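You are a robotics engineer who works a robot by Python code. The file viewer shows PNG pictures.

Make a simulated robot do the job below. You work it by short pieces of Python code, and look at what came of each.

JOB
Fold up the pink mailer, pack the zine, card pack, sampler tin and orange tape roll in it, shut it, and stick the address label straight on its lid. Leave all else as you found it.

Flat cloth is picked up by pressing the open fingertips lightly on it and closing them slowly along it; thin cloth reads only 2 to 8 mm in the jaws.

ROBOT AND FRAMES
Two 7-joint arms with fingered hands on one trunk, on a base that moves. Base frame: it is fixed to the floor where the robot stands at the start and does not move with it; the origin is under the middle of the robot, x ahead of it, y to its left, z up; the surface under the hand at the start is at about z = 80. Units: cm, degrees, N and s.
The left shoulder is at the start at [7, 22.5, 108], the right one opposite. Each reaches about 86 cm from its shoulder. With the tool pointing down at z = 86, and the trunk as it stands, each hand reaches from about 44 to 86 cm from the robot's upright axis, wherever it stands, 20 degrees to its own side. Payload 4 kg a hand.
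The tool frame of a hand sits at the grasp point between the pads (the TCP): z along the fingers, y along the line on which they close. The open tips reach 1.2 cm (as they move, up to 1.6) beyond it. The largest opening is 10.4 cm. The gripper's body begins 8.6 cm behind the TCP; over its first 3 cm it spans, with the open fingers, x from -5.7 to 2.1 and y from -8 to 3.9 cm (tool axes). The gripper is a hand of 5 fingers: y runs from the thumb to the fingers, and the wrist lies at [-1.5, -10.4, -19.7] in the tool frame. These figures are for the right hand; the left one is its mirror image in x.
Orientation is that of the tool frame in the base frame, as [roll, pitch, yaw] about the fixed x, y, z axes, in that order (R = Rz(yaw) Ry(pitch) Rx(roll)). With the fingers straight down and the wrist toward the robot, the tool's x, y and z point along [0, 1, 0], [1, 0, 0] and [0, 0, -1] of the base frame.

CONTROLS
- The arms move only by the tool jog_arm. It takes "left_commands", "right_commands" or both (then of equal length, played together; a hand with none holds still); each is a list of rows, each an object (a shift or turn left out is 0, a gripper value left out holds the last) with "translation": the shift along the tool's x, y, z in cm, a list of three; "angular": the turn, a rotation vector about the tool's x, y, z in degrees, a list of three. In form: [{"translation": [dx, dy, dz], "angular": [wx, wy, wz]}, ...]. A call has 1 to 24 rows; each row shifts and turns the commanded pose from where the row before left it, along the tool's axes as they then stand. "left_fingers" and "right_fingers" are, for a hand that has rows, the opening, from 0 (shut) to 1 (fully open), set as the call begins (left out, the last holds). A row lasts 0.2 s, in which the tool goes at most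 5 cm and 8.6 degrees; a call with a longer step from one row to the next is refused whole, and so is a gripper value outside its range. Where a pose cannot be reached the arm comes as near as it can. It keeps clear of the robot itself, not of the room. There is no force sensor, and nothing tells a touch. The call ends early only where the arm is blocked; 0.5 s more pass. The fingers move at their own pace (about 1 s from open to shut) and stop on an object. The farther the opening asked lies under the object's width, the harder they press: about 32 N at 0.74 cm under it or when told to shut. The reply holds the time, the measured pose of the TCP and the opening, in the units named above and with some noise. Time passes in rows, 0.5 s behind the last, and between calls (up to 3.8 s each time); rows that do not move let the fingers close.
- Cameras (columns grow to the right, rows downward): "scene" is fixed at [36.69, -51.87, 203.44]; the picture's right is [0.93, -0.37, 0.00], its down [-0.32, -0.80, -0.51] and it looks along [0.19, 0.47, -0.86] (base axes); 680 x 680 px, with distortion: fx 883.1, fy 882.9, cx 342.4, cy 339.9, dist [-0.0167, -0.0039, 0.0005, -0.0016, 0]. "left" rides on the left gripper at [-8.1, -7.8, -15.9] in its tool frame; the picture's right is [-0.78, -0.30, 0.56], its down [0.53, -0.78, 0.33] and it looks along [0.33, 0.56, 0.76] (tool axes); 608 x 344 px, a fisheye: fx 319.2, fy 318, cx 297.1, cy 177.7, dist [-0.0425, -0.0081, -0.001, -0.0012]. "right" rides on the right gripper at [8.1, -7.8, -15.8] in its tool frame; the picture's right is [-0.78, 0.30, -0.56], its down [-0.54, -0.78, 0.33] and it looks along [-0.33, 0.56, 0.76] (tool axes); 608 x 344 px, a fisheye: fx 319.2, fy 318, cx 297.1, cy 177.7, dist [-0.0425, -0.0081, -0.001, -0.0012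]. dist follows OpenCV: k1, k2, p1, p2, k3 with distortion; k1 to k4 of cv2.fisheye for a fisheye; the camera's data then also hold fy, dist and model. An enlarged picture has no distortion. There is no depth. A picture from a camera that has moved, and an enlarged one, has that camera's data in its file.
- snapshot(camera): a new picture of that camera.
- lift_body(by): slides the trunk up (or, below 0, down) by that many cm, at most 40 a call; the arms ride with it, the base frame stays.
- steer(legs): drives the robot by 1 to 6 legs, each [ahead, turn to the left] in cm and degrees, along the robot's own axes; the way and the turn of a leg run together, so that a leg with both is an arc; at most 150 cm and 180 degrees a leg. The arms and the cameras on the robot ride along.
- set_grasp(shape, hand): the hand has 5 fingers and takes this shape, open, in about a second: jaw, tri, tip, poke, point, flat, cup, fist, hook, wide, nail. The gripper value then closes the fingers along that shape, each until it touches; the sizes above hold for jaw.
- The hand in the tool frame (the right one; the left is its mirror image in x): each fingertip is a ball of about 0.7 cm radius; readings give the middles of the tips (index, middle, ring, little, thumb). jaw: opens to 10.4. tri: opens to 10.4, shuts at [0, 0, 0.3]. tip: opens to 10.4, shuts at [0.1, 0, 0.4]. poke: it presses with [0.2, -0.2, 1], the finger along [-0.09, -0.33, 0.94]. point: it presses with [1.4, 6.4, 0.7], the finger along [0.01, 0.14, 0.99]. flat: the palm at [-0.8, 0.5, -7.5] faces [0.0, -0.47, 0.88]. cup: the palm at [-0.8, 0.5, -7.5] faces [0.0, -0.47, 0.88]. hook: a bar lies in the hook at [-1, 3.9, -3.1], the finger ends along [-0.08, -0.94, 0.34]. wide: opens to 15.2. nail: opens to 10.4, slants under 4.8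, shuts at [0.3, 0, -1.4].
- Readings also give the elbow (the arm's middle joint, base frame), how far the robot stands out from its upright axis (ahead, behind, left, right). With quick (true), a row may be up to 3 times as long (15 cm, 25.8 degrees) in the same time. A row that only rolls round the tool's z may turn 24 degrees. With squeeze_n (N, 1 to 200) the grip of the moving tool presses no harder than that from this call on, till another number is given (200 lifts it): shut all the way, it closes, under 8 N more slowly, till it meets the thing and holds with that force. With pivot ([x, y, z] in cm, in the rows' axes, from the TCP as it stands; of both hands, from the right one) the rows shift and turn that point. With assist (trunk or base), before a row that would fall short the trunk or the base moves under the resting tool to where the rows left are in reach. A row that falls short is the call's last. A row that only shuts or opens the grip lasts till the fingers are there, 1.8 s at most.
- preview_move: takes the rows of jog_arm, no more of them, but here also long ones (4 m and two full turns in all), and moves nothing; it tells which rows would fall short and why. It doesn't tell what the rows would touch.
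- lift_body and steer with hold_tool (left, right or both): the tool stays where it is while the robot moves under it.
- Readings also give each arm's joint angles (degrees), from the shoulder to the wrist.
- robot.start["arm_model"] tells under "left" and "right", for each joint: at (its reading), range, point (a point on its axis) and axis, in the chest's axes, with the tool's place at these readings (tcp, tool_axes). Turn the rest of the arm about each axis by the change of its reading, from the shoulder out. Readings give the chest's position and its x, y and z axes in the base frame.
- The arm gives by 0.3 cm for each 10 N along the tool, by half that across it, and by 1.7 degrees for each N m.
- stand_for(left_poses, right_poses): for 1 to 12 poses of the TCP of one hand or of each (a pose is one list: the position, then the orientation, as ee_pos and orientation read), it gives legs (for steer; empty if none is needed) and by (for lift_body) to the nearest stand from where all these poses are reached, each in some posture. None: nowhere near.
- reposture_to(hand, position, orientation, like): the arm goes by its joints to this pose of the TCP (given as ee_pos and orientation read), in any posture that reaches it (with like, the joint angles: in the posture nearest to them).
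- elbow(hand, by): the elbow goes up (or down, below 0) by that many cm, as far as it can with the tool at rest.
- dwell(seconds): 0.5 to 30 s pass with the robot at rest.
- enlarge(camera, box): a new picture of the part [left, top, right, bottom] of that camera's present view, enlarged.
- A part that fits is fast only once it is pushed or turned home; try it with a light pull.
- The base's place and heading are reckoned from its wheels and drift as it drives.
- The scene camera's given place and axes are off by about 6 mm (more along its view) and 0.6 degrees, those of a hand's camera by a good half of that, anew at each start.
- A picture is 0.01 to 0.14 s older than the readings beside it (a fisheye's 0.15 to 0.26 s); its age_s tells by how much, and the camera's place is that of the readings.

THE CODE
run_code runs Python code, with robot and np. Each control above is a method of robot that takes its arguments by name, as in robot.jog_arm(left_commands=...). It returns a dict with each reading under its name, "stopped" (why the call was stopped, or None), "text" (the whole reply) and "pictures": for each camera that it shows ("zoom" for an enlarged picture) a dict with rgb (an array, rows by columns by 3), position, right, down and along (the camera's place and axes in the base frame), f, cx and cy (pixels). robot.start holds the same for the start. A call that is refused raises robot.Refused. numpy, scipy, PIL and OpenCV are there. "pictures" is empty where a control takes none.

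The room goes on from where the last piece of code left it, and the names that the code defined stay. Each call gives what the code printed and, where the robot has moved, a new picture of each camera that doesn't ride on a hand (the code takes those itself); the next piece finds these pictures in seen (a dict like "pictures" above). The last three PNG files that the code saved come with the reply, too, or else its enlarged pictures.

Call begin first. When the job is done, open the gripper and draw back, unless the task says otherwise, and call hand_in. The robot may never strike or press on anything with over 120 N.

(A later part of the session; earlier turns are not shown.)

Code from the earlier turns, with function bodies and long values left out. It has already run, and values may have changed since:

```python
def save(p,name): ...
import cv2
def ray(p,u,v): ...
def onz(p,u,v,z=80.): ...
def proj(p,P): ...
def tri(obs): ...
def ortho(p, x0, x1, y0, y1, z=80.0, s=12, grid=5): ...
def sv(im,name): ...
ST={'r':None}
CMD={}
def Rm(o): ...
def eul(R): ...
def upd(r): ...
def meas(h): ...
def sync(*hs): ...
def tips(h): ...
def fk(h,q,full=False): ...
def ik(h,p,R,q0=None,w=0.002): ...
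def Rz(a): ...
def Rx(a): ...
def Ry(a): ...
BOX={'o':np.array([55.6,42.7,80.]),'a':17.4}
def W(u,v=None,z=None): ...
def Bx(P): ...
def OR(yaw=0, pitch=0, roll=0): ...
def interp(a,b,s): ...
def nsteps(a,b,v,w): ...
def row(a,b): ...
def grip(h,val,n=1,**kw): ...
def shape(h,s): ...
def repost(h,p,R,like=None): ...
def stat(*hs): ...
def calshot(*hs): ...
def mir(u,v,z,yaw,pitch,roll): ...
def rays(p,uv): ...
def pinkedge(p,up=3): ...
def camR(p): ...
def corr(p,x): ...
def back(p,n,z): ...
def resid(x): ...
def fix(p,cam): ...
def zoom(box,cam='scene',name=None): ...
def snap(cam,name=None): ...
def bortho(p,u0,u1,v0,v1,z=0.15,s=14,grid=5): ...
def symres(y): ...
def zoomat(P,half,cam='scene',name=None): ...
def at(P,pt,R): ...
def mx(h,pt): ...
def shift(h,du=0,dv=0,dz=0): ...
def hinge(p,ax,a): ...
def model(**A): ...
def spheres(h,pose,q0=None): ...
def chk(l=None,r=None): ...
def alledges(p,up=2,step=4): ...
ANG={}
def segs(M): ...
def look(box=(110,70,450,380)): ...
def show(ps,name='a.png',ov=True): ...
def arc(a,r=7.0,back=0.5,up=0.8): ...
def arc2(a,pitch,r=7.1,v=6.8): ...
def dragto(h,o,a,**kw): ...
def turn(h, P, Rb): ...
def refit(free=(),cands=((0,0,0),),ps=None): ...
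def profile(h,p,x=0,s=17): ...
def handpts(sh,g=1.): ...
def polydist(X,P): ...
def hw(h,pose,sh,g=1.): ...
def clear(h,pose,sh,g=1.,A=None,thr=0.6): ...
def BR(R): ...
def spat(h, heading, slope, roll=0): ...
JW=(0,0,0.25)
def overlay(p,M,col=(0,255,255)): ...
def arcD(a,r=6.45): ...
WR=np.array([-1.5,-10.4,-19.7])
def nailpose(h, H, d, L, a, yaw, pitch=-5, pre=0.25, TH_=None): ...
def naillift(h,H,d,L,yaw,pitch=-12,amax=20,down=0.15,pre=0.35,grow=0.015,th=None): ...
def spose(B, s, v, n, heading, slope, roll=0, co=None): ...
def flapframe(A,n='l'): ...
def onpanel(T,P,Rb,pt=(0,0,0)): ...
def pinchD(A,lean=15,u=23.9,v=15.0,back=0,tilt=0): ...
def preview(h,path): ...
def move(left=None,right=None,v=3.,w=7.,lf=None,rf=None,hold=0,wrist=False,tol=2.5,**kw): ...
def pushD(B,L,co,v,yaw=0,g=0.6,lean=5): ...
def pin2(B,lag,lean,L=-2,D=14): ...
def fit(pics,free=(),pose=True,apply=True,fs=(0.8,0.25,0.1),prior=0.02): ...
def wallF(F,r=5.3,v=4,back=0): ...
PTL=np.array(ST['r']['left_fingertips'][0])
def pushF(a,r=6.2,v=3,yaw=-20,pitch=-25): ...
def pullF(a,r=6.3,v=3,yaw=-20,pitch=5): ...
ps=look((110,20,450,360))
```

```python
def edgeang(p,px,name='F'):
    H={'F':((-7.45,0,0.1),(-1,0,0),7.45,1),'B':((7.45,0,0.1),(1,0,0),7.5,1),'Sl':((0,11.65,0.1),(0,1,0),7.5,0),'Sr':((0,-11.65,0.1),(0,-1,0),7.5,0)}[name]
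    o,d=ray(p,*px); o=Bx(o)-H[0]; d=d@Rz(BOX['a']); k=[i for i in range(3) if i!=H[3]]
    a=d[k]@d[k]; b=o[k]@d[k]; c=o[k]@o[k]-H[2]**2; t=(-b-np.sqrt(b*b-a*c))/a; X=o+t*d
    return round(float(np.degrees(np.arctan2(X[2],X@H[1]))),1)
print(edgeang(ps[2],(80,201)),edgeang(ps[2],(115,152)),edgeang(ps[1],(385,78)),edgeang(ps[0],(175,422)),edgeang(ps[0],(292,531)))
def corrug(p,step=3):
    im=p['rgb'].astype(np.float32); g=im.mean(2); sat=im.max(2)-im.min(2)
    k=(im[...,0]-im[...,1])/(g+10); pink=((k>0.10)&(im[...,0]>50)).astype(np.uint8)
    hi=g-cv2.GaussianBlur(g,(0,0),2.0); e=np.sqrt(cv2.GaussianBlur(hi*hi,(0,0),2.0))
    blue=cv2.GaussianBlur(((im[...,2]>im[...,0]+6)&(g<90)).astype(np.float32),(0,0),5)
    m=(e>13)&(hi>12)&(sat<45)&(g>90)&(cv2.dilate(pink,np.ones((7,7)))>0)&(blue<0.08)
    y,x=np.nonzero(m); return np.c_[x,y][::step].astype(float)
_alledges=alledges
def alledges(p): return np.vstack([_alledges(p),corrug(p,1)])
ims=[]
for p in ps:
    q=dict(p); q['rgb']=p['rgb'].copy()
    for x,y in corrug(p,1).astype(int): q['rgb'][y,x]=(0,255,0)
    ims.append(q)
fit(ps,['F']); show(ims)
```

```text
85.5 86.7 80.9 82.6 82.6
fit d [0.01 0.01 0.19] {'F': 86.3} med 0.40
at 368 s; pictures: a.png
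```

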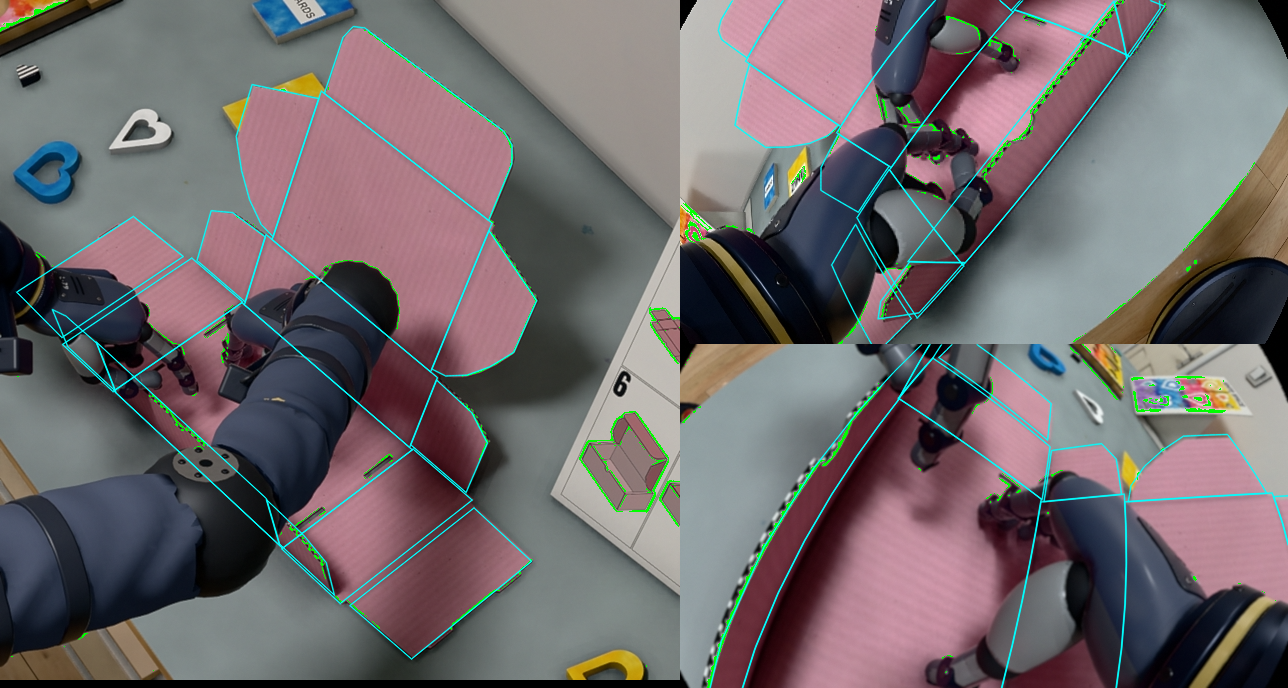

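```python
alledges=_alledges
move(left=[at((-5,3,10),PTL,OR(-20,5)),at((-11,3,10.5),PTL,OR(-20,-10)),pushF(72,pitch=-20)],v=2)
move(left=[pushF(a,pitch=p_) for a,p_ in ((85,-20),(100,-17),(112,-12),(125,-8))],v=0.8,hold=1); stat('left')
move(left=[pushF(a,pitch=p_) for a,p_ in ((105,-15),(85,-20),(70,-23))],v=1.5,hold=2)
move(right=shift('right',dz=14),left=shift('left',dz=8,dv=6,du=3)); move(right=(W(-8,-32,20),OR(40,-5)),hold=1)
ANG['F']=88; ps=look((110,20,450,360)); fit(ps,['F','B','L']); show(ps); pz=zoomat(W(-7,0,5),70,name='b.png'); sv(overlay(pz,model(**ANG)),'b.png')
```

```text
left off by [0.11 0.02 0.39] 0.4
left point w 9.62 tcp [-10.16   6.66   4.9 ] y [ 0.93 -0.34  0.14] z [ 0.13 -0.05 -0.99] q [69.3, 38.8, -108.9, 121.6, 10.5, -68.9, 93.6] elb [-20.  42.  33.]
   idx [-4.88  3.19  5.74] mid [-11.18   8.15  10.42] thb [-8.27  4.08  8.03]
fit d [-0.02 -0.08  0.17] {'F': 85.1, 'B': 61.1, 'L': -0.6} med 0.04
at 381 s; pictures: scene, a.png, b.png
```

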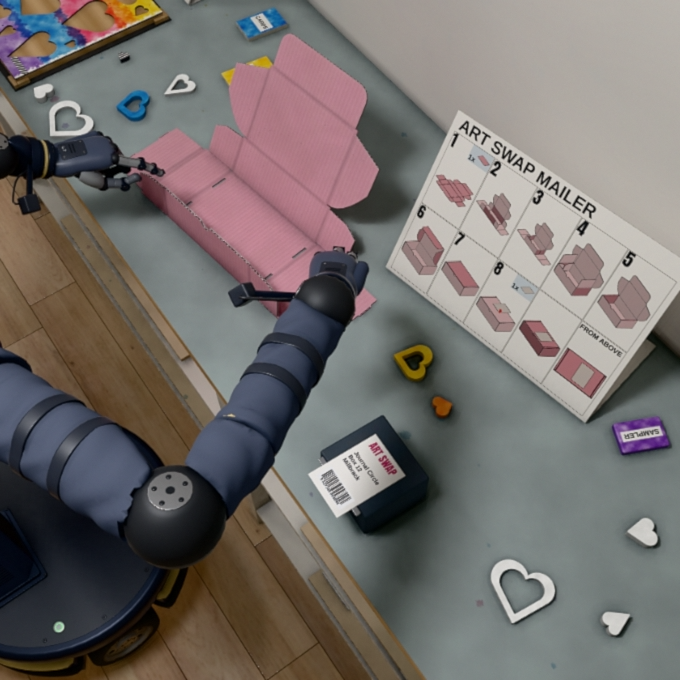

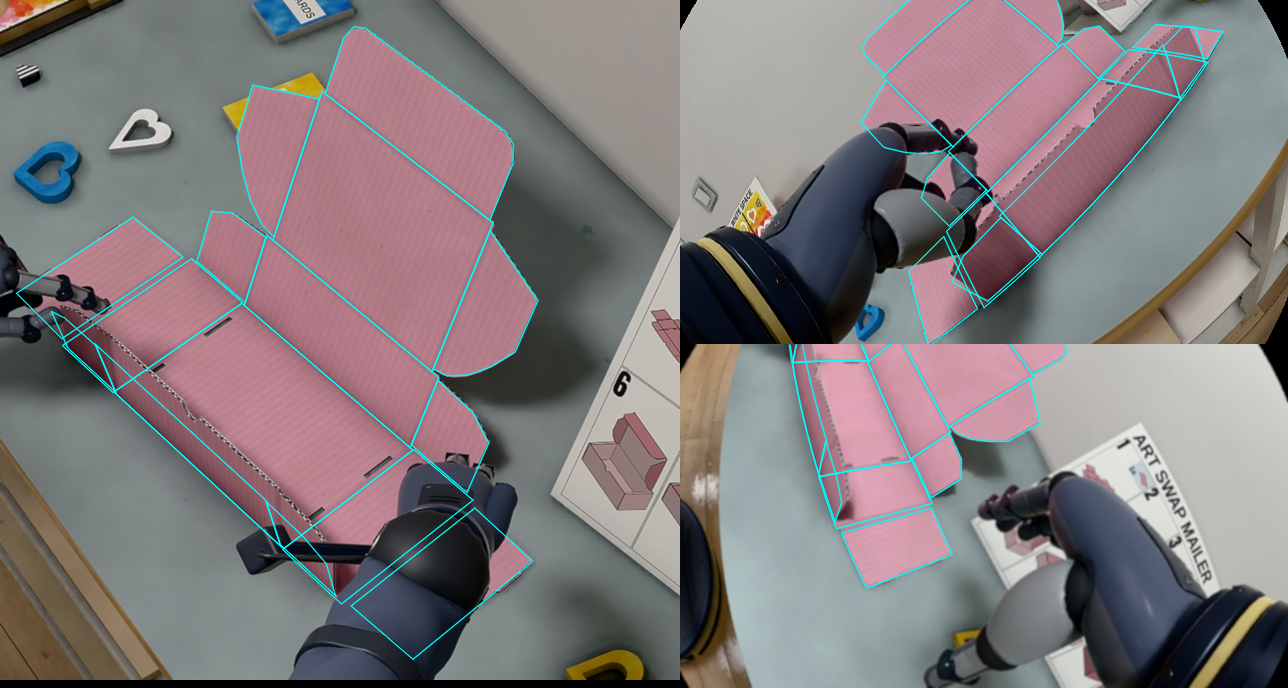

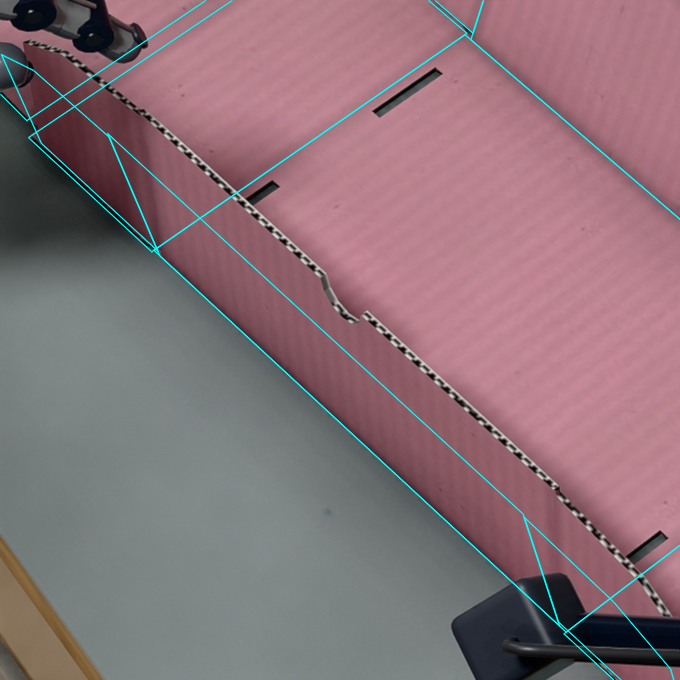

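```python
print(edgeang(pz,(450,393)),edgeang(pz,(200,162)))
def stripes(p):
    im=p['rgb'].astype(np.float32); g=im.mean(2); sat=im.max(2)-im.min(2)
    k=(im[...,0]-im[...,1])/(g+10); pink=((k>0.10)&(im[...,0]>50)&(im[...,2]>im[...,1]-3)).astype(np.float32)
    mxx=(g>=cv2.dilate(g,np.ones((3,3))))&(g-cv2.erode(g,np.ones((5,5)))>45)&(k<0.14)&(g>85)
    pf=cv2.blur(pink,(15,15)); dark=cv2.blur(((g<75)&(k<0.1)).astype(np.float32),(15,15))
    y,x=np.nonzero(mxx&(pf>0.55)&(dark<0.12)); return np.c_[x,y].astype(float)
def alledges(p):
    s=stripes(p); return np.vstack([_alledges(p),s,s,s])
def dbg(ps):
    out=[]
    for p in ps:
        q=dict(p); q['rgb']=p['rgb'].copy()
        for x,y in stripes(p).astype(int): cv2.circle(q['rgb'],(int(x),int(y)),1,(0,255,0),-1)
        out.append(q)
    show(out)
ANG['F']=98; fit(ps,['F','Fl','Fr']); dbg(ps)
```

```text
96.2 97.1
fit d [ 0.    0.   -0.01] {'F': 97.1, 'Fl': -3.5, 'Fr': -2.0} med 0.05
at 381 s; pictures: a.png
```

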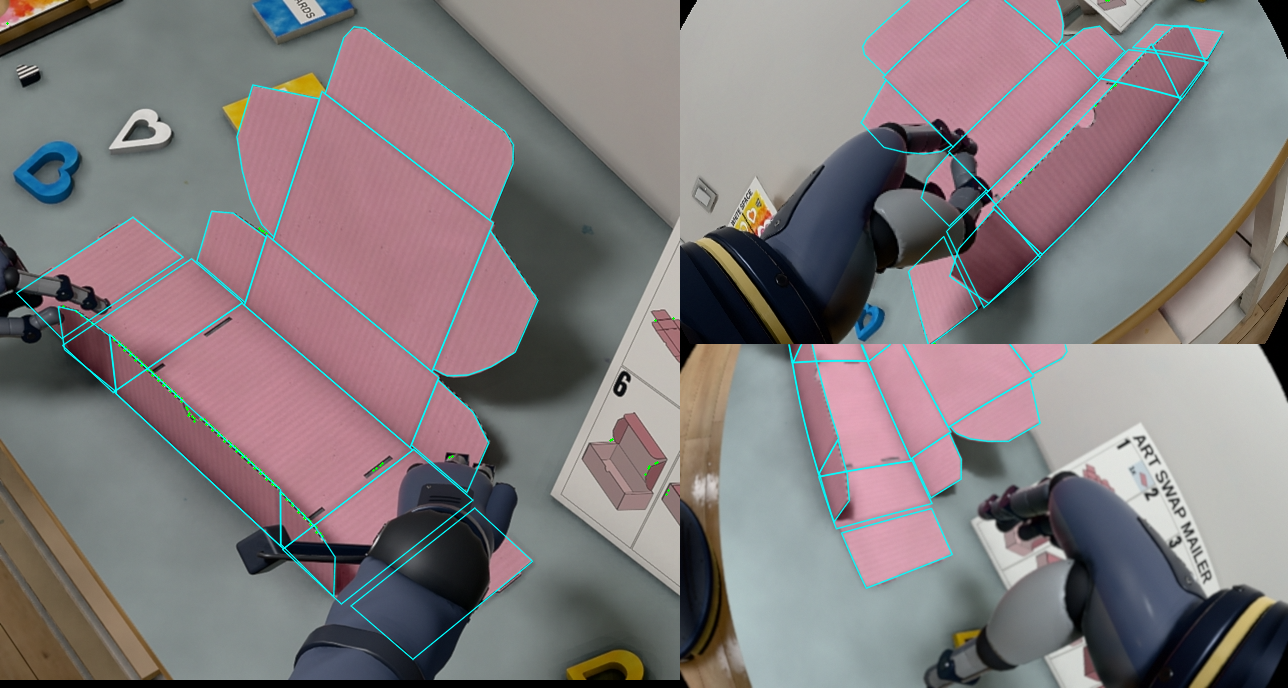

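```python
ANG.update(Fl=0,Fr=0)
move(left=at((-2,24,22),PTL,OR(-40,-10)))
upd(robot.steer(legs=[[6,2]])); upd(robot.lift_body(by=-7)); sync(); print(Bx(ST['r']['chest position']),ST['r']['robot x, y, heading'])
shape('left','flat'); FML=np.array([1.0,10.5,-1.95])
ps=look((110,20,450,360)); fit(ps,['F','B','L'])
hR=at((0,5.5,0.4),(-0.3,5.85,0.35),OR(5,3))
print(clear('right',hR,'jaw',1,dict(ANG,B=120,L=3),1.0))
def pushB(B,s=6.0,v=6.5,hd=-112,sl=-9,n=-0.9): return spose(B,s,v,n,hd,sl)
for hd,sl in((-105,-7),(-112,-9)):
  for B in (50,61,90,120):
    pl=pushB(B,hd=hd,sl=sl); X,r_,N=hw('left',pl,'flat'); q,e=ik('left',*pl,np.array([50,30,-40,50,130,-70,40])); f=fk('left',q,True)[2]
    print(hd,B,'low %.1f'%(X[:,2]-r_).min(),N[(X[:,2]-r_).argmin()],np.round(q),round(e,1),Bx(f[3]),Bx(f[5]),clear('left',pl,'flat',1,dict(ANG,B=B),0.3))
```

```text
[-50.66   3.85  36.31] [6.8, 27.18, 16.5]
fit d [-0.03 -0.04 -0.13] {'F': 96.5, 'B': 61.4, 'L': -1.1} med 0.07
{'base:idx': 0.2, 'base:idxT': -0.6, 'base:mid': 0.2, 'base:midT': -0.6, 'base:rng': 0.6, 'base:rngT': -0.2, 'F:bulge': 0.8, 'table:idx': 0.3, 'table:idxT': -0.4, 'table:mid': 0.4, 'table:midT': -0.4, 'table:rng': 0.8, 'table:rngT': -0.1, 'table:thbT': 0.4}
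-105 50 low 0.6 litT [  62.   16.  -77.   12.  162. -113.   17.] 5.3 [-12.72  30.78  21.56] [15.15 33.02  8.  ] {'B:mid': 0.2, 'B:midT': 0.0, 'B:rng': 0.2, 'B:rngT': 0.0, 'B:litT': 0.1, 'L:idx': 0.3, 'L:idxT': 0.1, 'L:thbT': -0.0, 'Bl:litT': 0.2, 'Dl:thb': 0.2, 'Dl:thbT': -0.0}
-105 61 low 1.1 litT [  64.   16.  -83.   12.  162. -113.    5.] 3.4 [-12.28  30.68  22.42] [15.88 32.84  9.46] {'B:mid': 0.2, 'B:midT': 0.0, 'B:rng': 0.2, 'B:rngT': 0.0, 'B:litT': 0.1, 'L:idx': 0.3, 'L:idxT': 0.1, 'L:thbT': -0.0, 'Bl:litT': 0.2, 'Dl:thb': 0.2, 'Dl:thbT': -0.0}
-105 90 low 1.9 litT [  53.   25.  -46.   41.  124. -103.   -7.] 0.0 [-15.81  36.5   19.08] [14.3  32.53 12.56] {'B:mid': 0.2, 'B:midT': 0.0, 'B:rng': 0.2, 'B:rngT': 0.0, 'B:litT': 0.1, 'L:idx': 0.3, 'L:idxT': 0.1, 'L:thbT': -0.0, 'Bl:litT': 0.2, 'Dl:thb': 0.2, 'Dl:thbT': -0.0}
-105 120 low 2.0 litT [ 40.  38. -42.  72. 117. -83. -22.] 0.0 [-21.93  43.21  16.64] [ 7.16 32.53 14.31] {'B:mid': 0.2, 'B:midT': 0.0, 'B:rng': 0.2, 'B:rngT': 0.0, 'B:litT': 0.1, 'L:idx': 0.3, 'L:idxT': 0.1, 'L:thbT': -0.0, 'Bl:litT': 0.2, 'Dl:thb': 0.2, 'Dl:thbT': -0.0}
-112 50 low 1.0 litT [  65.   17.  -82.   15.  162. -113.   20.] 6.8 [-12.18  31.09  22.79] [16.25 32.09 10.29] {'B:mid': 0.2, 'B:midT': 0.0, 'B:rng': 0.2, 'B:rngT': 0.1, 'B:litT': 0.2, 'L:idxT': 0.2, 'L:thbT': 0.1, 'Bl:litT': 0.2, 'Dl:thb': 0.3}
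-112 61 low 1.5 litT [  67.   17.  -89.   14.  162. -113.    8.] 4.5 [-11.65  30.77  23.89] [17.06 31.82 12.06] {'B:mid': 0.2, 'B:midT': 0.0, 'B:rng': 0.2, 'B:rngT': 0.1, 'B:litT': 0.2, 'L:idxT': 0.2, 'L:thbT': 0.1, 'Bl:litT': 0.2, 'Dl:thb': 0.3}
-112 90 low 2.4 litT [  56.   26.  -49.   43.  121. -103.   -2.] 0.0 [-14.98  36.64  20.51] [15.23 31.34 15.6 ] {'B:mid': 0.2, 'B:midT': 0.0, 'B:rng': 0.2, 'B:rngT': 0.1, 'B:litT': 0.2, 'L:idxT': 0.2, 'L:thbT': 0.1, 'Bl:litT': 0.2, 'Dl:thb': 0.3}
-112 120 low 2.6 litT [ 42.  40. -45.  78. 113. -80. -13.] 0.0 [-21.72  44.44  18.03] [ 6.44 31.34 17.41] {'B:mid': 0.2, 'B:midT': 0.0, 'B:rng': 0.2, 'B:rngT': 0.1, 'B:litT': 0.2, 'L:idxT': 0.2, 'L:thbT': 0.1, 'Bl:litT': 0.2, 'Dl:thb': 0.3}
at 387 s; pictures: scene, 471_zoom.png
```

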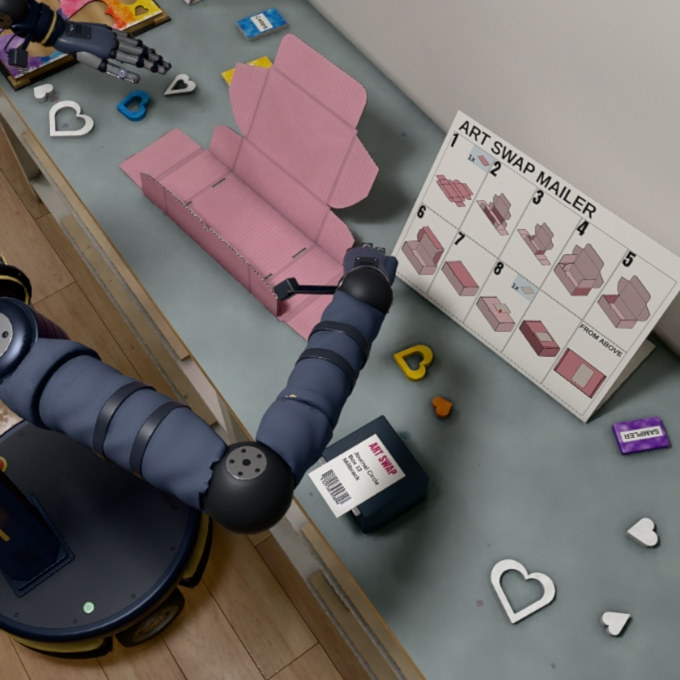

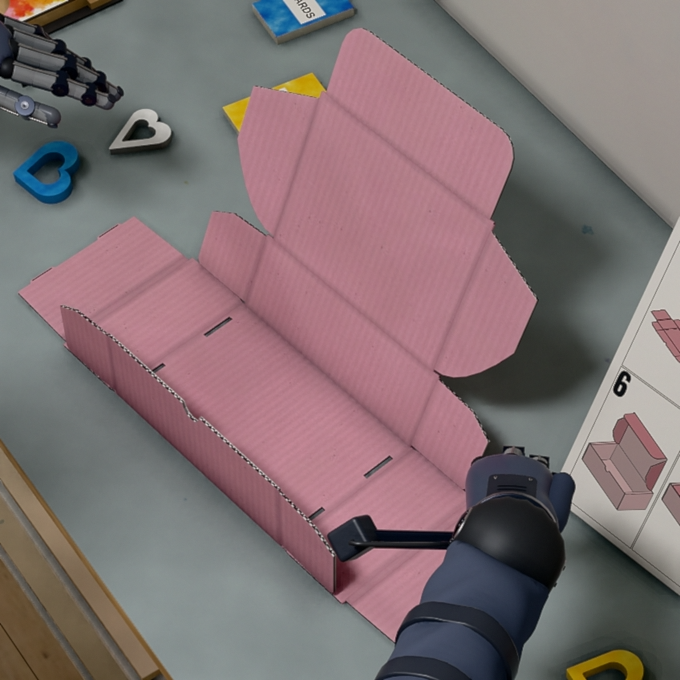

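```python
r=upd(robot.steer(legs=[[0,-25]],hold_tool='both')); print(r['robot x, y, heading']); upd(robot.lift_body(by=-4,hold_tool='both')); sync(); stat()
ps=look((110,20,450,360)); fit(ps,['F','B','L']); show(ps)
for s_,hd,sl in((7,-105,-7),(8.5,-100,-7)):
  for B in (50,61,90,120):
    pl=pushB(B,s=s_,hd=hd,sl=sl); X,r_,N=hw('left',pl,'flat'); q,e=ik('left',*pl,np.array([50,30,-40,50,130,-70,40])); f=fk('left',q,True)[2]
    print(hd,B,'low %.1f'%(X[:,2]-r_).min(),N[(X[:,2]-r_).argmin()],np.round(q),round(e,1),Bx(f[3]),Bx(f[5]))
chk(pl,hR)
```

```text
[6.51, 27.23, -8.3]
left flat w 9.58 tcp [-1.09 30.41 13.65] y [ 0.78 -0.6   0.18] z [ 0.14 -0.11 -0.98] q [102.6, 134.1, -96.2, 131.2, 95.6, -51.7, -13.9] elb [-40.  52.  27.]
   idx [ 5.29 23.89 17.81] mid [ 7.62 25.09 17.47] thb [ 0.29 24.3  19.31]
right jaw w 10.26 tcp [ -0.99 -30.28  13.11] y [0.74 0.66 0.08] z [ 0.06  0.06 -1.  ] q [99.6, 32.5, -105.5, 82.2, 122.5, -44.2, -34.5] elb [-39. -48.  37.]
   idx [  2.8  -26.02  13.22] mid [  4.02 -27.2   13.13] thb [ -5.36 -34.07  12.35]
fit d [0.02 0.05 0.03] {'F': 96.7, 'B': 61.1, 'L': -0.6} med 0.06
-105 50 low 1.4 litT [  40.   51.  -40.   37.  154. -113.   25.] 0.0 [-7.9  33.85 16.4 ] [21.34 32.52  6.  ]
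-105 61 low 1.9 litT [  32.   54.  -28.   50.  147. -108.   20.] 0.0 [-9.96 36.56 15.84] [19.97 32.52  8.55]
-105 90 low 2.9 litT [ 12.  64. -15.  77. 142. -91.  -1.] 0.0 [-14.54  43.13  18.09] [14.3  32.52 13.56]
-105 120 low 2.9 litT [ -8.  47.  21.  97. 113. -90. -10.] 0.0 [-22.47  42.13  10.2 ] [ 6.66 32.52 15.18]
-100 50 low 1.1 wrist [  36.   48.  -26.   38.  149. -113.   27.] 0.0 [-8.77 33.52 14.8 ] [20.84 32.99  5.4 ]
-100 61 low 2.9 litT [  30.   53.  -24.   50.  149. -107.   19.] 0.0 [-10.39  36.54  15.2 ] [19.58 32.99  7.85]
-100 90 low 4.0 litT [ 10.  60.  -9.  75. 142. -94.  -1.] 0.0 [-15.13  42.33  16.13] [14.3  32.99 12.76]
-100 120 low 3.9 litT [ -7.  46.  21.  95. 117. -93. -13.] 0.0 [-22.41  41.56   9.67] [ 7.05 32.99 14.49]
gap 10.2 (5, 5) | L [ 117   93 -145   99  162  -62  -46] 1.5 low 6.3 | R [  82  -13 -102   92   47  -72   81] 0.0 low 6.3
at 392 s; pictures: scene, a.png
```

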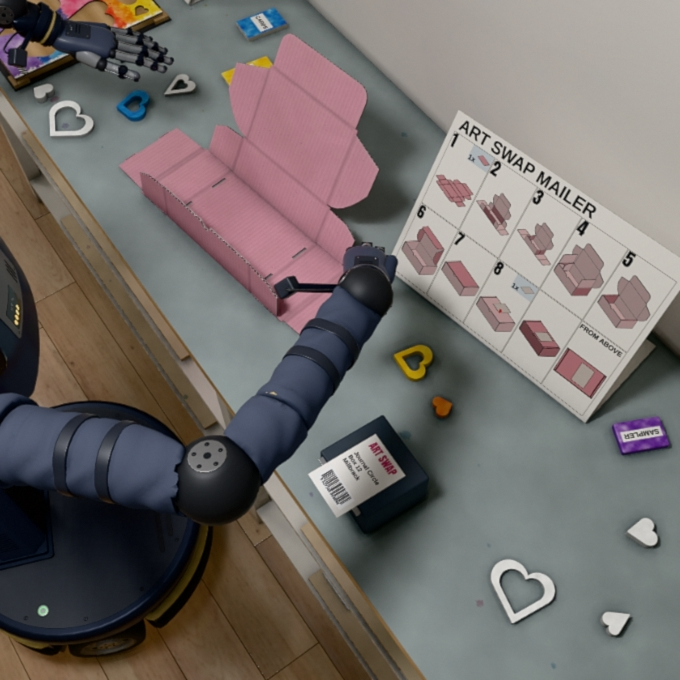

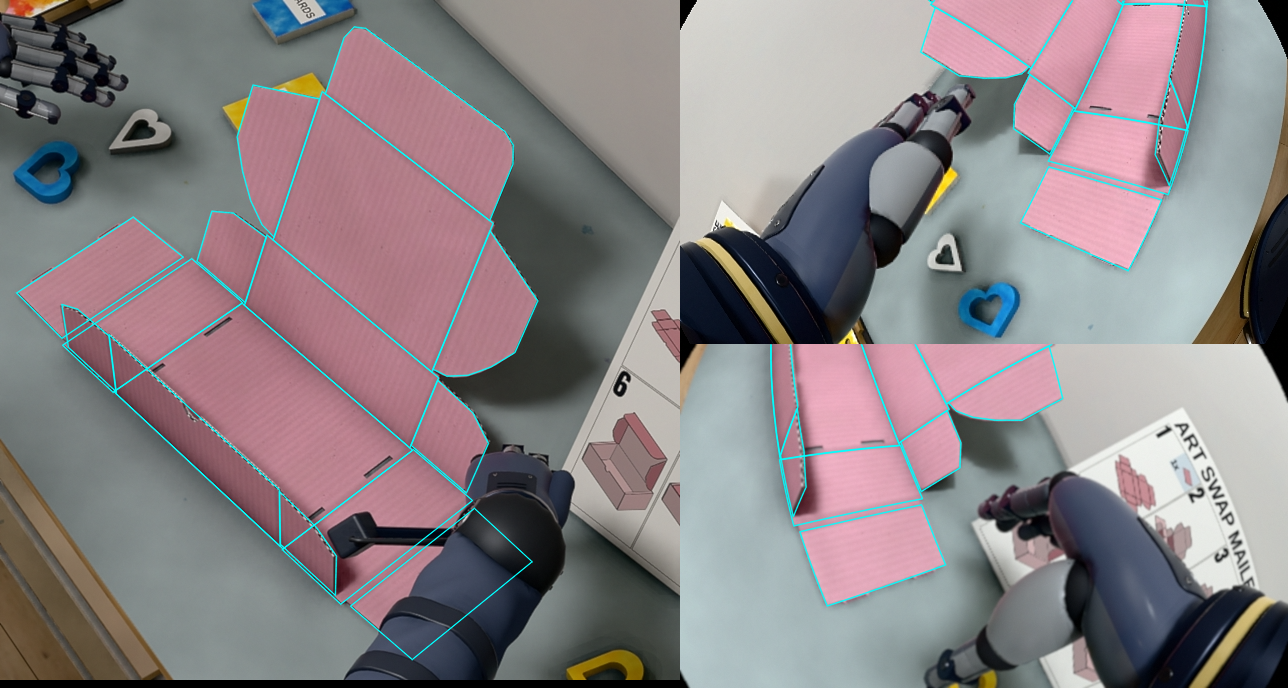

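```python
FI=(-0.3,5.85,0.35); Rr=OR(15,3); hR=at((0.3,5.5,0.4),FI,Rr)
print(clear('right',hR,'jaw',1,dict(ANG,B=120,L=3),1.0)); 
def pushB(B,s=8,v=6.5,hd=-103,sl=-7,n=-0.9): return spose(B,s,v,n,hd,sl)
p1=pushB(61,s=9,v=20,n=-2.2); p0=(p1[0]+Rz(BOX['a'])@[-4,0,8],p1[1])
repost('left',*p0,like=[30,53,-24,50,149,-107,19]); stat('left')
move(right=[at((-2,-20,18),FI,OR(35,0)),at((0.3,5.5,12),FI,Rr)],v=4)
move(right=at((0.3,5.5,1.7),FI,Rr),v=2,hold=1); move(right=hR,v=0.5); stat('right')
X,r_,N=hw('left',p1,'flat'); print((X[:,2]-r_).min())
move(left=[p1,pushB(61,s=8.5,n=-2.0)],v=2,hold=1); stat('left')
ps=look((110,20,450,360)); fit(ps,['F','B','L']); show(ps)
```

```text
{'base:idx': 0.2, 'base:idxT': -0.6, 'base:mid': 0.2, 'base:midT': -0.6, 'base:rng': 0.6, 'base:rngT': -0.2, 'F:bulge': 0.5, 'table:idx': 0.3, 'table:idxT': -0.4, 'table:mid': 0.4, 'table:midT': -0.4, 'table:rng': 0.8, 'table:rngT': -0.1, 'table:thbT': 0.4}
Traceback (most recent call last):
  File "code74", line 6, in <module>
    repost('left',*p0,like=[30,53,-24,50,149,-107,19]); stat('left')
    ~~~~~~^^^^^^^^^^^^^^^^^^^^^^^^^^^^^^^^^^^^^^^^^^^^
  File "code8", line 73, in repost
    r=upd(robot.reposture_to(**a)); sync(h); return r
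          ~~~~~~~~~~~~~~~~~~^^^^^
Refused: it found no way there; nothing moved
at 392 s; pictures: scene
```

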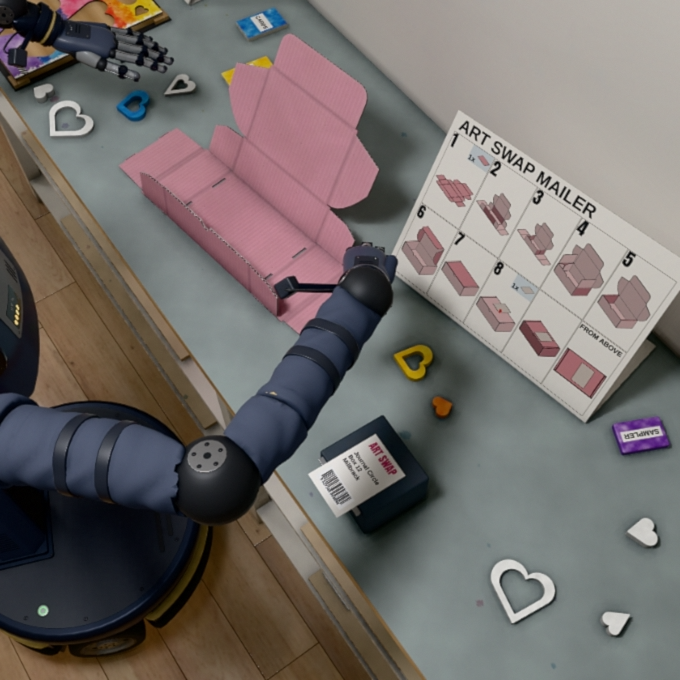

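```python
Q0=np.array([30,53,-24,50,149,-107,19.])
for nm,pl in (('p0',p0),('p1',p1),('in',pushB(61,s=8.5,n=-2.0))):
    q,e=ik('left',*pl,Q0); print(nm,np.round(q),round(e,1),Bx(pl[0]+pl[1]@mx('left',WR)))
for hd,v_ in((-95,20),(-90,20),(-85,20),(-95,14)):
    pl=pushB(61,s=10,v=v_,n=-2.2,hd=hd,sl=-3); q,e=ik('left',*pl,Q0); X,r_,N=hw('left',pl,'flat'); print(hd,np.round(q),round(e,1),Bx(pl[0]+pl[1]@mx('left',WR)),(X[:,2]-r_).min())
print(Bx(ST['r']['chest position']))
```

```text
p0 [  11.   72.  -11.   59.  162. -113.   23.] 1.9 [17.63 46.19 16.86]
p1 [  30.   68.  -40.   44.  162. -113.   11.] 4.6 [21.63 46.19  8.86]
in [  36.   51.  -27.   44.  145. -111.   20.] 0.0 [21.21 32.69  8.52]
-95 [  22.   64.  -26.   43.  162. -113.   11.] 2.7 [18.69 47.06  7.44] 3.1325242914351294
-90 [  17.   62.  -18.   43.  162. -113.   11.] 2.6 [17.54 47.12  5.37] 1.053323883751614
-85 [  14.   58.  -12.   43.  162. -113.   11.] 2.5 [16.39 46.97  3.3 ] -1.0225483318913318
-95 [  29.   58.  -26.   41.  156. -113.   14.] 0.0 [18.69 41.06  7.44] 3.1325242914351294
[-50.59   3.73  32.05]
at 392 s; pictures: none, as the robot has not moved
```

```python
pin=pushB(61,s=8.5,v=7,n=-2.0,hd=-101,sl=-6); wpos=pin[0]+pin[1]@mx('left',WR)
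def swing(ang,d): R=Rz(ang)@pin[1]; return (wpos+Rz(BOX['a'])@np.array(d,float)-R@mx('left',WR),R)
SW=[swing(65,(-12,6,10)),swing(60,(-4,4,5)),swing(40,(-1,2,3)),swing(20,(-0.5,1,1.5)),pin]
q=None
for pl in SW:
    q,e=ik('left',*pl,Q0); X,r_,N=hw('left',pl,'flat'); print(np.round(q),round(e,1),'low %.1f'%(X[:,2]-r_).min(),'umax %.1f'%X[:,0].max(),clear('left',pl,'flat',1,None,1.5))
repost('left',*SW[0],like=ik('left',*SW[0],Q0)[0]); stat('left')
move(right=[at((-2,-20,18),FI,OR(35,0)),at((0.3,5.5,12),FI,Rr)],v=4)
move(right=at((0.3,5.5,1.7),FI,Rr),v=2,hold=1); move(right=hR,v=0.5); stat('right')
```

```text
[-11.  52.  29.  90. 132. -40.  46.] 0.0 low 12.5 umax 29.4 {}
[ 14.  58.  -3.  65. 153. -47.  24.] 0.0 low 7.5 umax 35.9 {}
[ 27.  55. -15.  54. 151. -69.  23.] 0.0 low 5.5 umax 31.6 {}
[ 30.  54. -20.  50. 150. -89.  21.] 0.0 low 4.0 umax 24.6 {}
[  33.   52.  -25.   46.  147. -109.   19.] 0.0 low 2.5 umax 23.6 {'B:midT': 1.3, 'B:rng': 1.2, 'B:rngT': 1.1, 'B:lit': 1.4, 'B:litT': 1.2, 'L:idx': 1.3, 'L:idxT': 1.2, 'L:mid': 1.3, 'L:midT': 1.1, 'L:rng': 1.4, 'L:rngT': 1.4, 'L:thbT': 1.3, 'Bl:lit': 1.3, 'Bl:litT': 1.2, 'Dl:thb': 1.4, 'Dl:thbT': 1.1}
Traceback (most recent call last):
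  File "code76", line 8, in <module>
    repost('left',*SW[0],like=ik('left',*SW[0],Q0)[0]); stat('left')
    ~~~~~~^^^^^^^^^^^^^^^^^^^^^^^^^^^^^^^^^^^^^^^^^^^^
  File "code8", line 73, in repost
    r=upd(robot.reposture_to(**a)); sync(h); return r
          ~~~~~~~~~~~~~~~~~~^^^^^
Refused: it found no way there; nothing moved
at 392 s; pictures: scene
```

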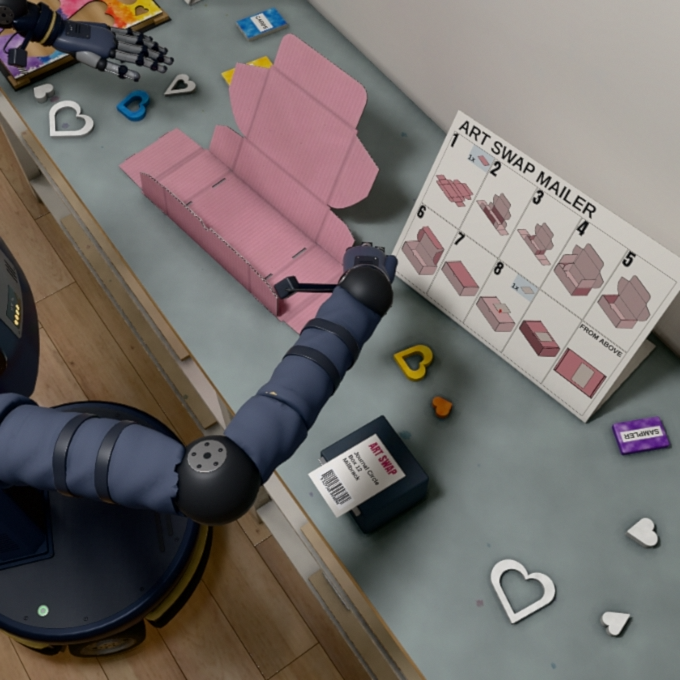

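```python
move(left=shift('left',dz=6)); move(left=SW[0],wrist=True); stat('left')
move(right=[at((-2,-20,18),FI,OR(35,0)),at((0.3,5.5,12),FI,Rr)],v=4)
move(right=at((0.3,5.5,1.7),FI,Rr),v=2,hold=1); move(right=hR,v=0.5); stat('right')
print(preview('left',SW[1:])['text'])
```

```text
Traceback (most recent call last):
  File "code77", line 2, in <module>
    move(left=shift('left',dz=6)); move(left=SW[0],wrist=True); stat('left')
                                   ~~~~^^^^^^^^^^^^^^^^^^^^^^^
  File "code56", line 20, in move
    if 'every row is in reach' not in pv['text']: raise RuntimeError(pv['text'])
                                                  ^^^^^^^^^^^^^^^^^^^^^^^^^^^^^^
RuntimeError: left hand would fall short: row 17, 18 (row 17: joint 3, 5 at its end (1 is at the shoulder); short by 1.0 cm and 3.0 degrees; another posture of the arm reaches the last pose; with assist the robot looks for a place from which the rows are in reach)
left fingertips at the last pose, as now bent (base frame): [[74.2, 74.0, 98.7], [74.8, 72.8, 96.5], [73.4, 71.9, 94.9], [70.4, 71.3, 93.4], [70.5, 76.1, 101.8]]
at 393 s; pictures: scene
```

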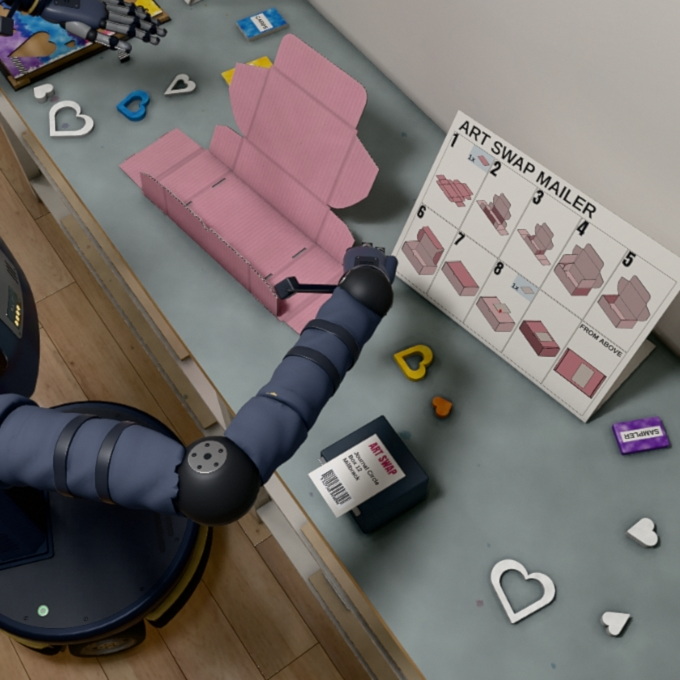

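```python
stat('left')
move(left=(W(10,30,24),CMD['left'][1])); stat('left')
try: repost('left',*CMD['left'],like=[20,55,-10,100,90,-50,0])
except Exception as e: print(e); upd(robot.elbow(hand='left',by=-12))
stat('left'); print(preview('left',[interp(CMD['left'],SW[0],0.5)]+SW)['text'])
```

```text
left flat w 9.58 tcp [-1.25 30.44 19.84] y [ 0.78 -0.6   0.18] z [ 0.14 -0.11 -0.98] q [102.1, 131.6, -82.9, 130.4, 102.2, -60.9, -9.9] elb [-38.  52.  28.]
   idx [ 5.12 23.92 24.  ] mid [ 7.45 25.11 23.66] thb [ 0.12 24.32 25.5 ]
left flat w 9.58 tcp [10.02 30.12 24.07] y [ 0.78 -0.6   0.18] z [ 0.14 -0.11 -0.98] q [98.3, 110.5, -77.6, 109.6, 101.5, -63.4, -9.2] elb [-26.  52.  31.]
   idx [16.39 23.59 28.21] mid [18.73 24.78 27.88] thb [11.4  24.   29.73]
left flat w 9.58 tcp [10.   30.04 24.01] y [ 0.78 -0.6   0.18] z [ 0.14 -0.11 -0.98] q [57.0, 118.7, -54.7, 110.1, 118.7, -44.0, -17.3] elb [-29.  51.  41.]
   idx [16.36 23.52 28.18] mid [18.69 24.72 27.86] thb [11.35 23.91 29.66]
left hand would fall short: row 2, 3, 4, 5, 6 (row 2: joint 3, 5 at its end (1 is at the shoulder); short by 1.8 cm and 16.0 degrees; another posture of the arm reaches the last pose; with assist the robot looks for a place from which the rows are in reach)
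left fingertips at the last pose, as now bent (base frame): [[65.9, 54.0, 88.7], [65.1, 53.0, 86.5], [63.6, 53.9, 84.9], [61.8, 56.3, 83.3], [66.2, 58.3, 91.8]]
at 397 s; pictures: scene
```

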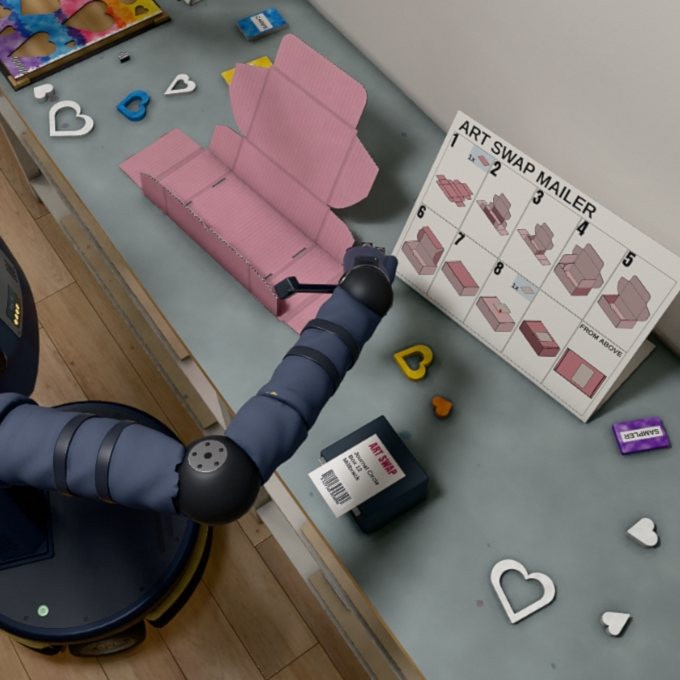

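```python
R_=interp(CMD['left'],SW[0],0.4)[1]; pl=(W(5,38,32)-R_@mx('left',WR),R_); print(Bx(pl[0]),clear('left',pl,'flat',1,None,3))
move(left=pl,wrist=True); stat('left')
q,e=ik('left',*pl,np.array([20,70,-10,90,120,-50,10.])); print(q,e,Bx(fk('left',q,True)[2][3]))
try: repost('left',*pl,like=q)
except Exception as e: print(e)
stat('left'); print(preview('left',[interp(CMD['left'],SW[0],0.5)]+SW)['text'])
```

```text
[11.99 19.94 20.88] {}
left flat w 9.58 tcp [11.87 20.06 20.88] y [ 0.96 -0.28  0.11] z [-0.13 -0.72 -0.68] q [62.2, 106.2, -69.8, 104.2, 145.7, -34.2, -3.8] elb [-23.  51.  36.]
   idx [21.05 18.39 24.53] mid [22.61 19.23 22.56] thb [16.92 19.33 27.61]
[-10.09  58.39  42.04 103.98  96.3  -70.77  22.8 ] 0.0012215330563278449 [-20.54  45.55  15.96]
left flat w 9.58 tcp [12.05 19.93 20.92] y [ 0.95 -0.28  0.11] z [-0.13 -0.72 -0.68] q [-21.9, 64.2, 45.6, 104.0, 103.3, -62.4, 21.2] elb [-22.  48.  20.]
   idx [21.21 18.26 24.61] mid [22.77 19.09 22.65] thb [17.07 19.21 27.67]
every row is in reach
left fingertips at the last pose, as now bent (base frame): [[65.9, 54.2, 88.6], [65.1, 53.2, 86.4], [63.7, 54.1, 84.8], [61.8, 56.5, 83.2], [66.2, 58.4, 91.7]]
at 403 s; pictures: scene
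```

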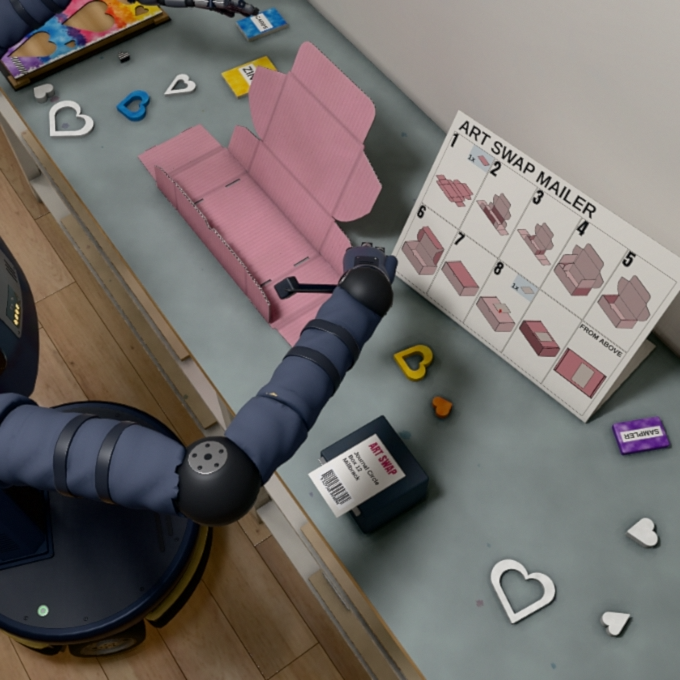

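```python
BOX['a']-=9; BOX['o']=BOX['o']+[2,0,0]; ps=look((110,20,450,360)); fit(ps,[],fs=(2,0.8,0.25)); fit(ps,['F','B','L','Dl','T']); show(ps); print(BOX)
```

```text
fit d [-1.4  -0.73  1.81] {} med 0.14
fit d [ 0.12 -0.06 -0.18] {'F': 96.1, 'B': 64.4, 'L': -0.7, 'Dl': 10.6, 'T': -4.8} med 0.07
{'o': array([56.07, 40.82, 80.03]), 'a': np.float64(13.622204708814195)}
at 403 s; pictures: a.png
```

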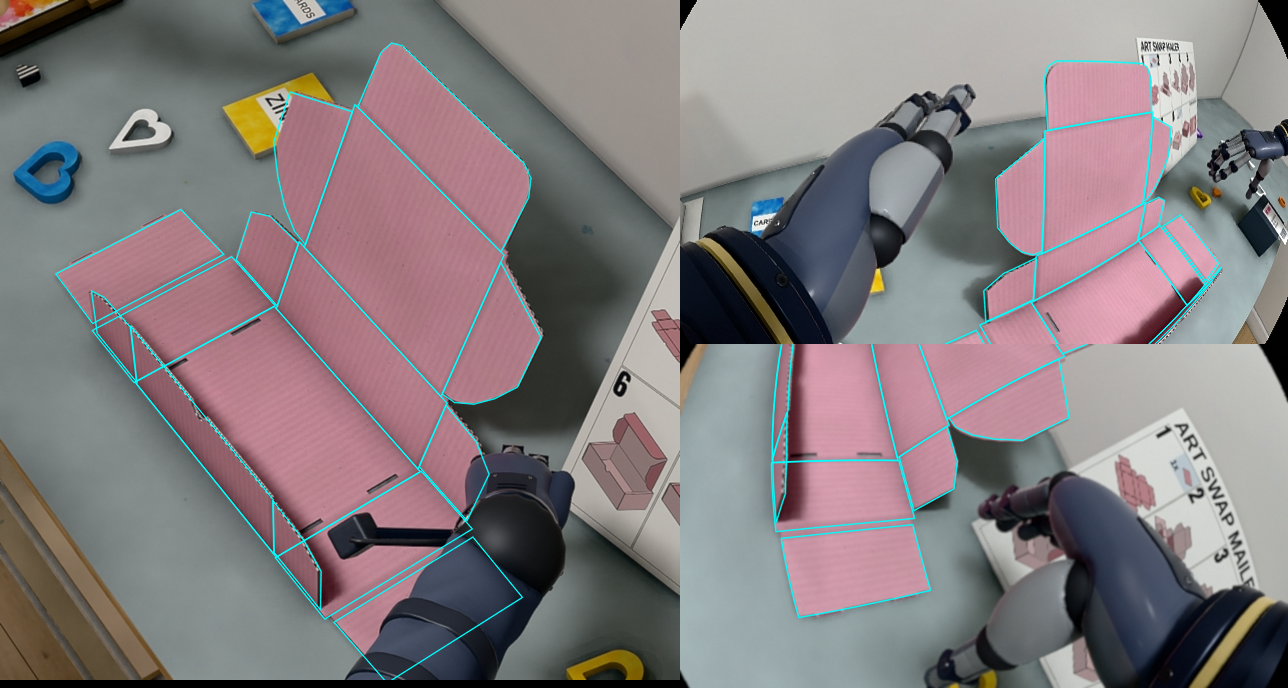

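```python
ANG['T']=0; ANG['B']=63
r=upd(robot.steer(legs=[[0,-7]],hold_tool='both')); sync()
def mkSW():
    global pin,wpos
    pin=pushB(62,s=8.5,v=7,n=-1.8,hd=-100,sl=-5); wpos=pin[0]+pin[1]@mx('left',WR)
    return [swing(65,(-12,6,10)),swing(60,(-4,4,5)),swing(40,(-1,2,3)),swing(20,(-0.5,1,1.5)),pin]
SW=mkSW()
for pl in SW:
    q,e=ik('left',*pl,Q0); X,r_,N=hw('left',pl,'flat'); print(np.round(q),round(e,1),'low %.1f'%(X[:,2]-r_).min(),'umax %.1f'%X[:,0].max(),clear('left',pl,'flat',1,None,0.8))
print(preview('left',[interp(CMD['left'],SW[0],0.5)]+SW+[pushB(B,s=8,hd=-101,sl=-6) for B in (70,90,110,122)])['text'])
Rr=OR(15,3); hR=at((0.3,5.5,0.4),FI,Rr); chk(pin,hR)
print(preview('right',[at((-2,-20,18),FI,OR(35,0)),at((0.3,5.5,12),FI,Rr),hR])['text'])
```

```text
[-11.  51.  36.  83. 131. -50.  44.] 0.0 low 12.6 umax 28.8 {}
[ 13.  60.  -1.  57. 156. -54.  21.] 0.0 low 7.6 umax 35.4 {}
[ 28.  57. -15.  45. 153. -77.  20.] 0.0 low 5.6 umax 31.2 {}
[ 31.  56. -20.  41. 150. -97.  18.] 0.0 low 4.1 umax 23.6 {}
[  40.   59.  -49.   38.  162. -113.    8.] 0.2 low 2.6 umax 22.6 {}
every row is in reach
left fingertips at the last pose, as now bent (base frame): [[57.0, 48.4, 89.3], [58.5, 48.1, 87.2], [59.1, 49.6, 85.6], [59.3, 52.6, 84.1], [54.3, 51.7, 92.4]]
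gap 14.9 (10, 7) | L [  40   59  -49   38  162 -113    8] 0.2 low 3.4 | R [  80  -19 -102   84   49  -66   69] 0.0 low 6.3
every row is in reach
right fingertips at the last pose, as now bent (base frame): [[54.5, 46.9, 80.6], [55.4, 45.5, 80.3], [56.4, 44.1, 80.8], [56.9, 42.6, 82.7], [44.6, 40.8, 81.3]]
at 405 s; pictures: scene
```

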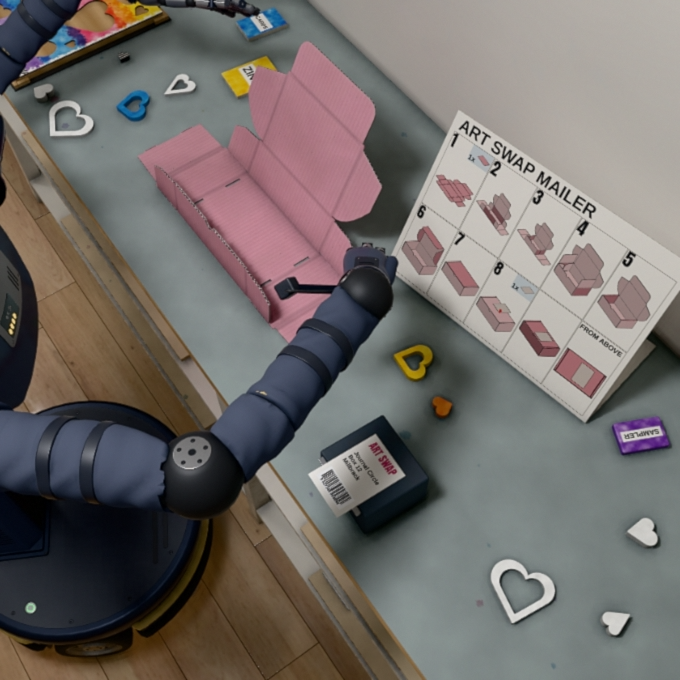

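```python
move(right=[at((-2,-20,18),FI,OR(35,0)),at((0.3,5.5,12),FI,Rr)],v=4)
move(right=at((0.3,5.5,1.7),FI,Rr),v=2,hold=1); move(right=hR,v=0.5); stat('right')
move(left=[(CMD['left'][0]+Rz(BOX['a'])@[0,8,0],CMD['left'][1])]+SW[:4],wrist=True,v=3,w=6)
move(left=[pin]+[pushB(B,s=8,v=7,hd=-101,sl=-6) for B in (68,80,92)],v=1,w=4,hold=1); stat('left')
ANG['B']=90; ps=look((110,20,450,360)); fit(ps,['B','L']); show(ps)
```

```text
right off by [-0.09  0.09  0.53] 1.1
right jaw w 10.24 tcp [-5.5   4.37  1.59] y [ 0.96  0.26 -0.03] z [-0.03 -0.01 -1.  ] q [70.7, -17.1, -93.6, 85.1, 40.8, -72.9, 62.9] elb [-25. -29.  22.]
   idx [-0.22  6.47  1.03] mid [0.37 4.85 1.  ] thb [-11.15   2.93   1.51]
left elbow low [-11.47  29.26  13.06]
left elbow low [-11.42  28.98  13.61]
left flat w 0.0 tcp [ 1.15 14.91 10.22] y [ 0.49 -0.86 -0.15] z [-0.87 -0.47 -0.13] q [12.6, 72.2, -25.5, 69.1, 154.6, -94.4, -15.8] elb [-15.  40.  22.]
   idx [ 7.69  7.61 10.21] mid [8.09 6.87 7.78] thb [ 7.82 11.47 14.03]
fit d [0.04 0.14 0.13] {'B': 98.7, 'L': -21.2} med 0.09
at 422 s; pictures: scene, a.png
```

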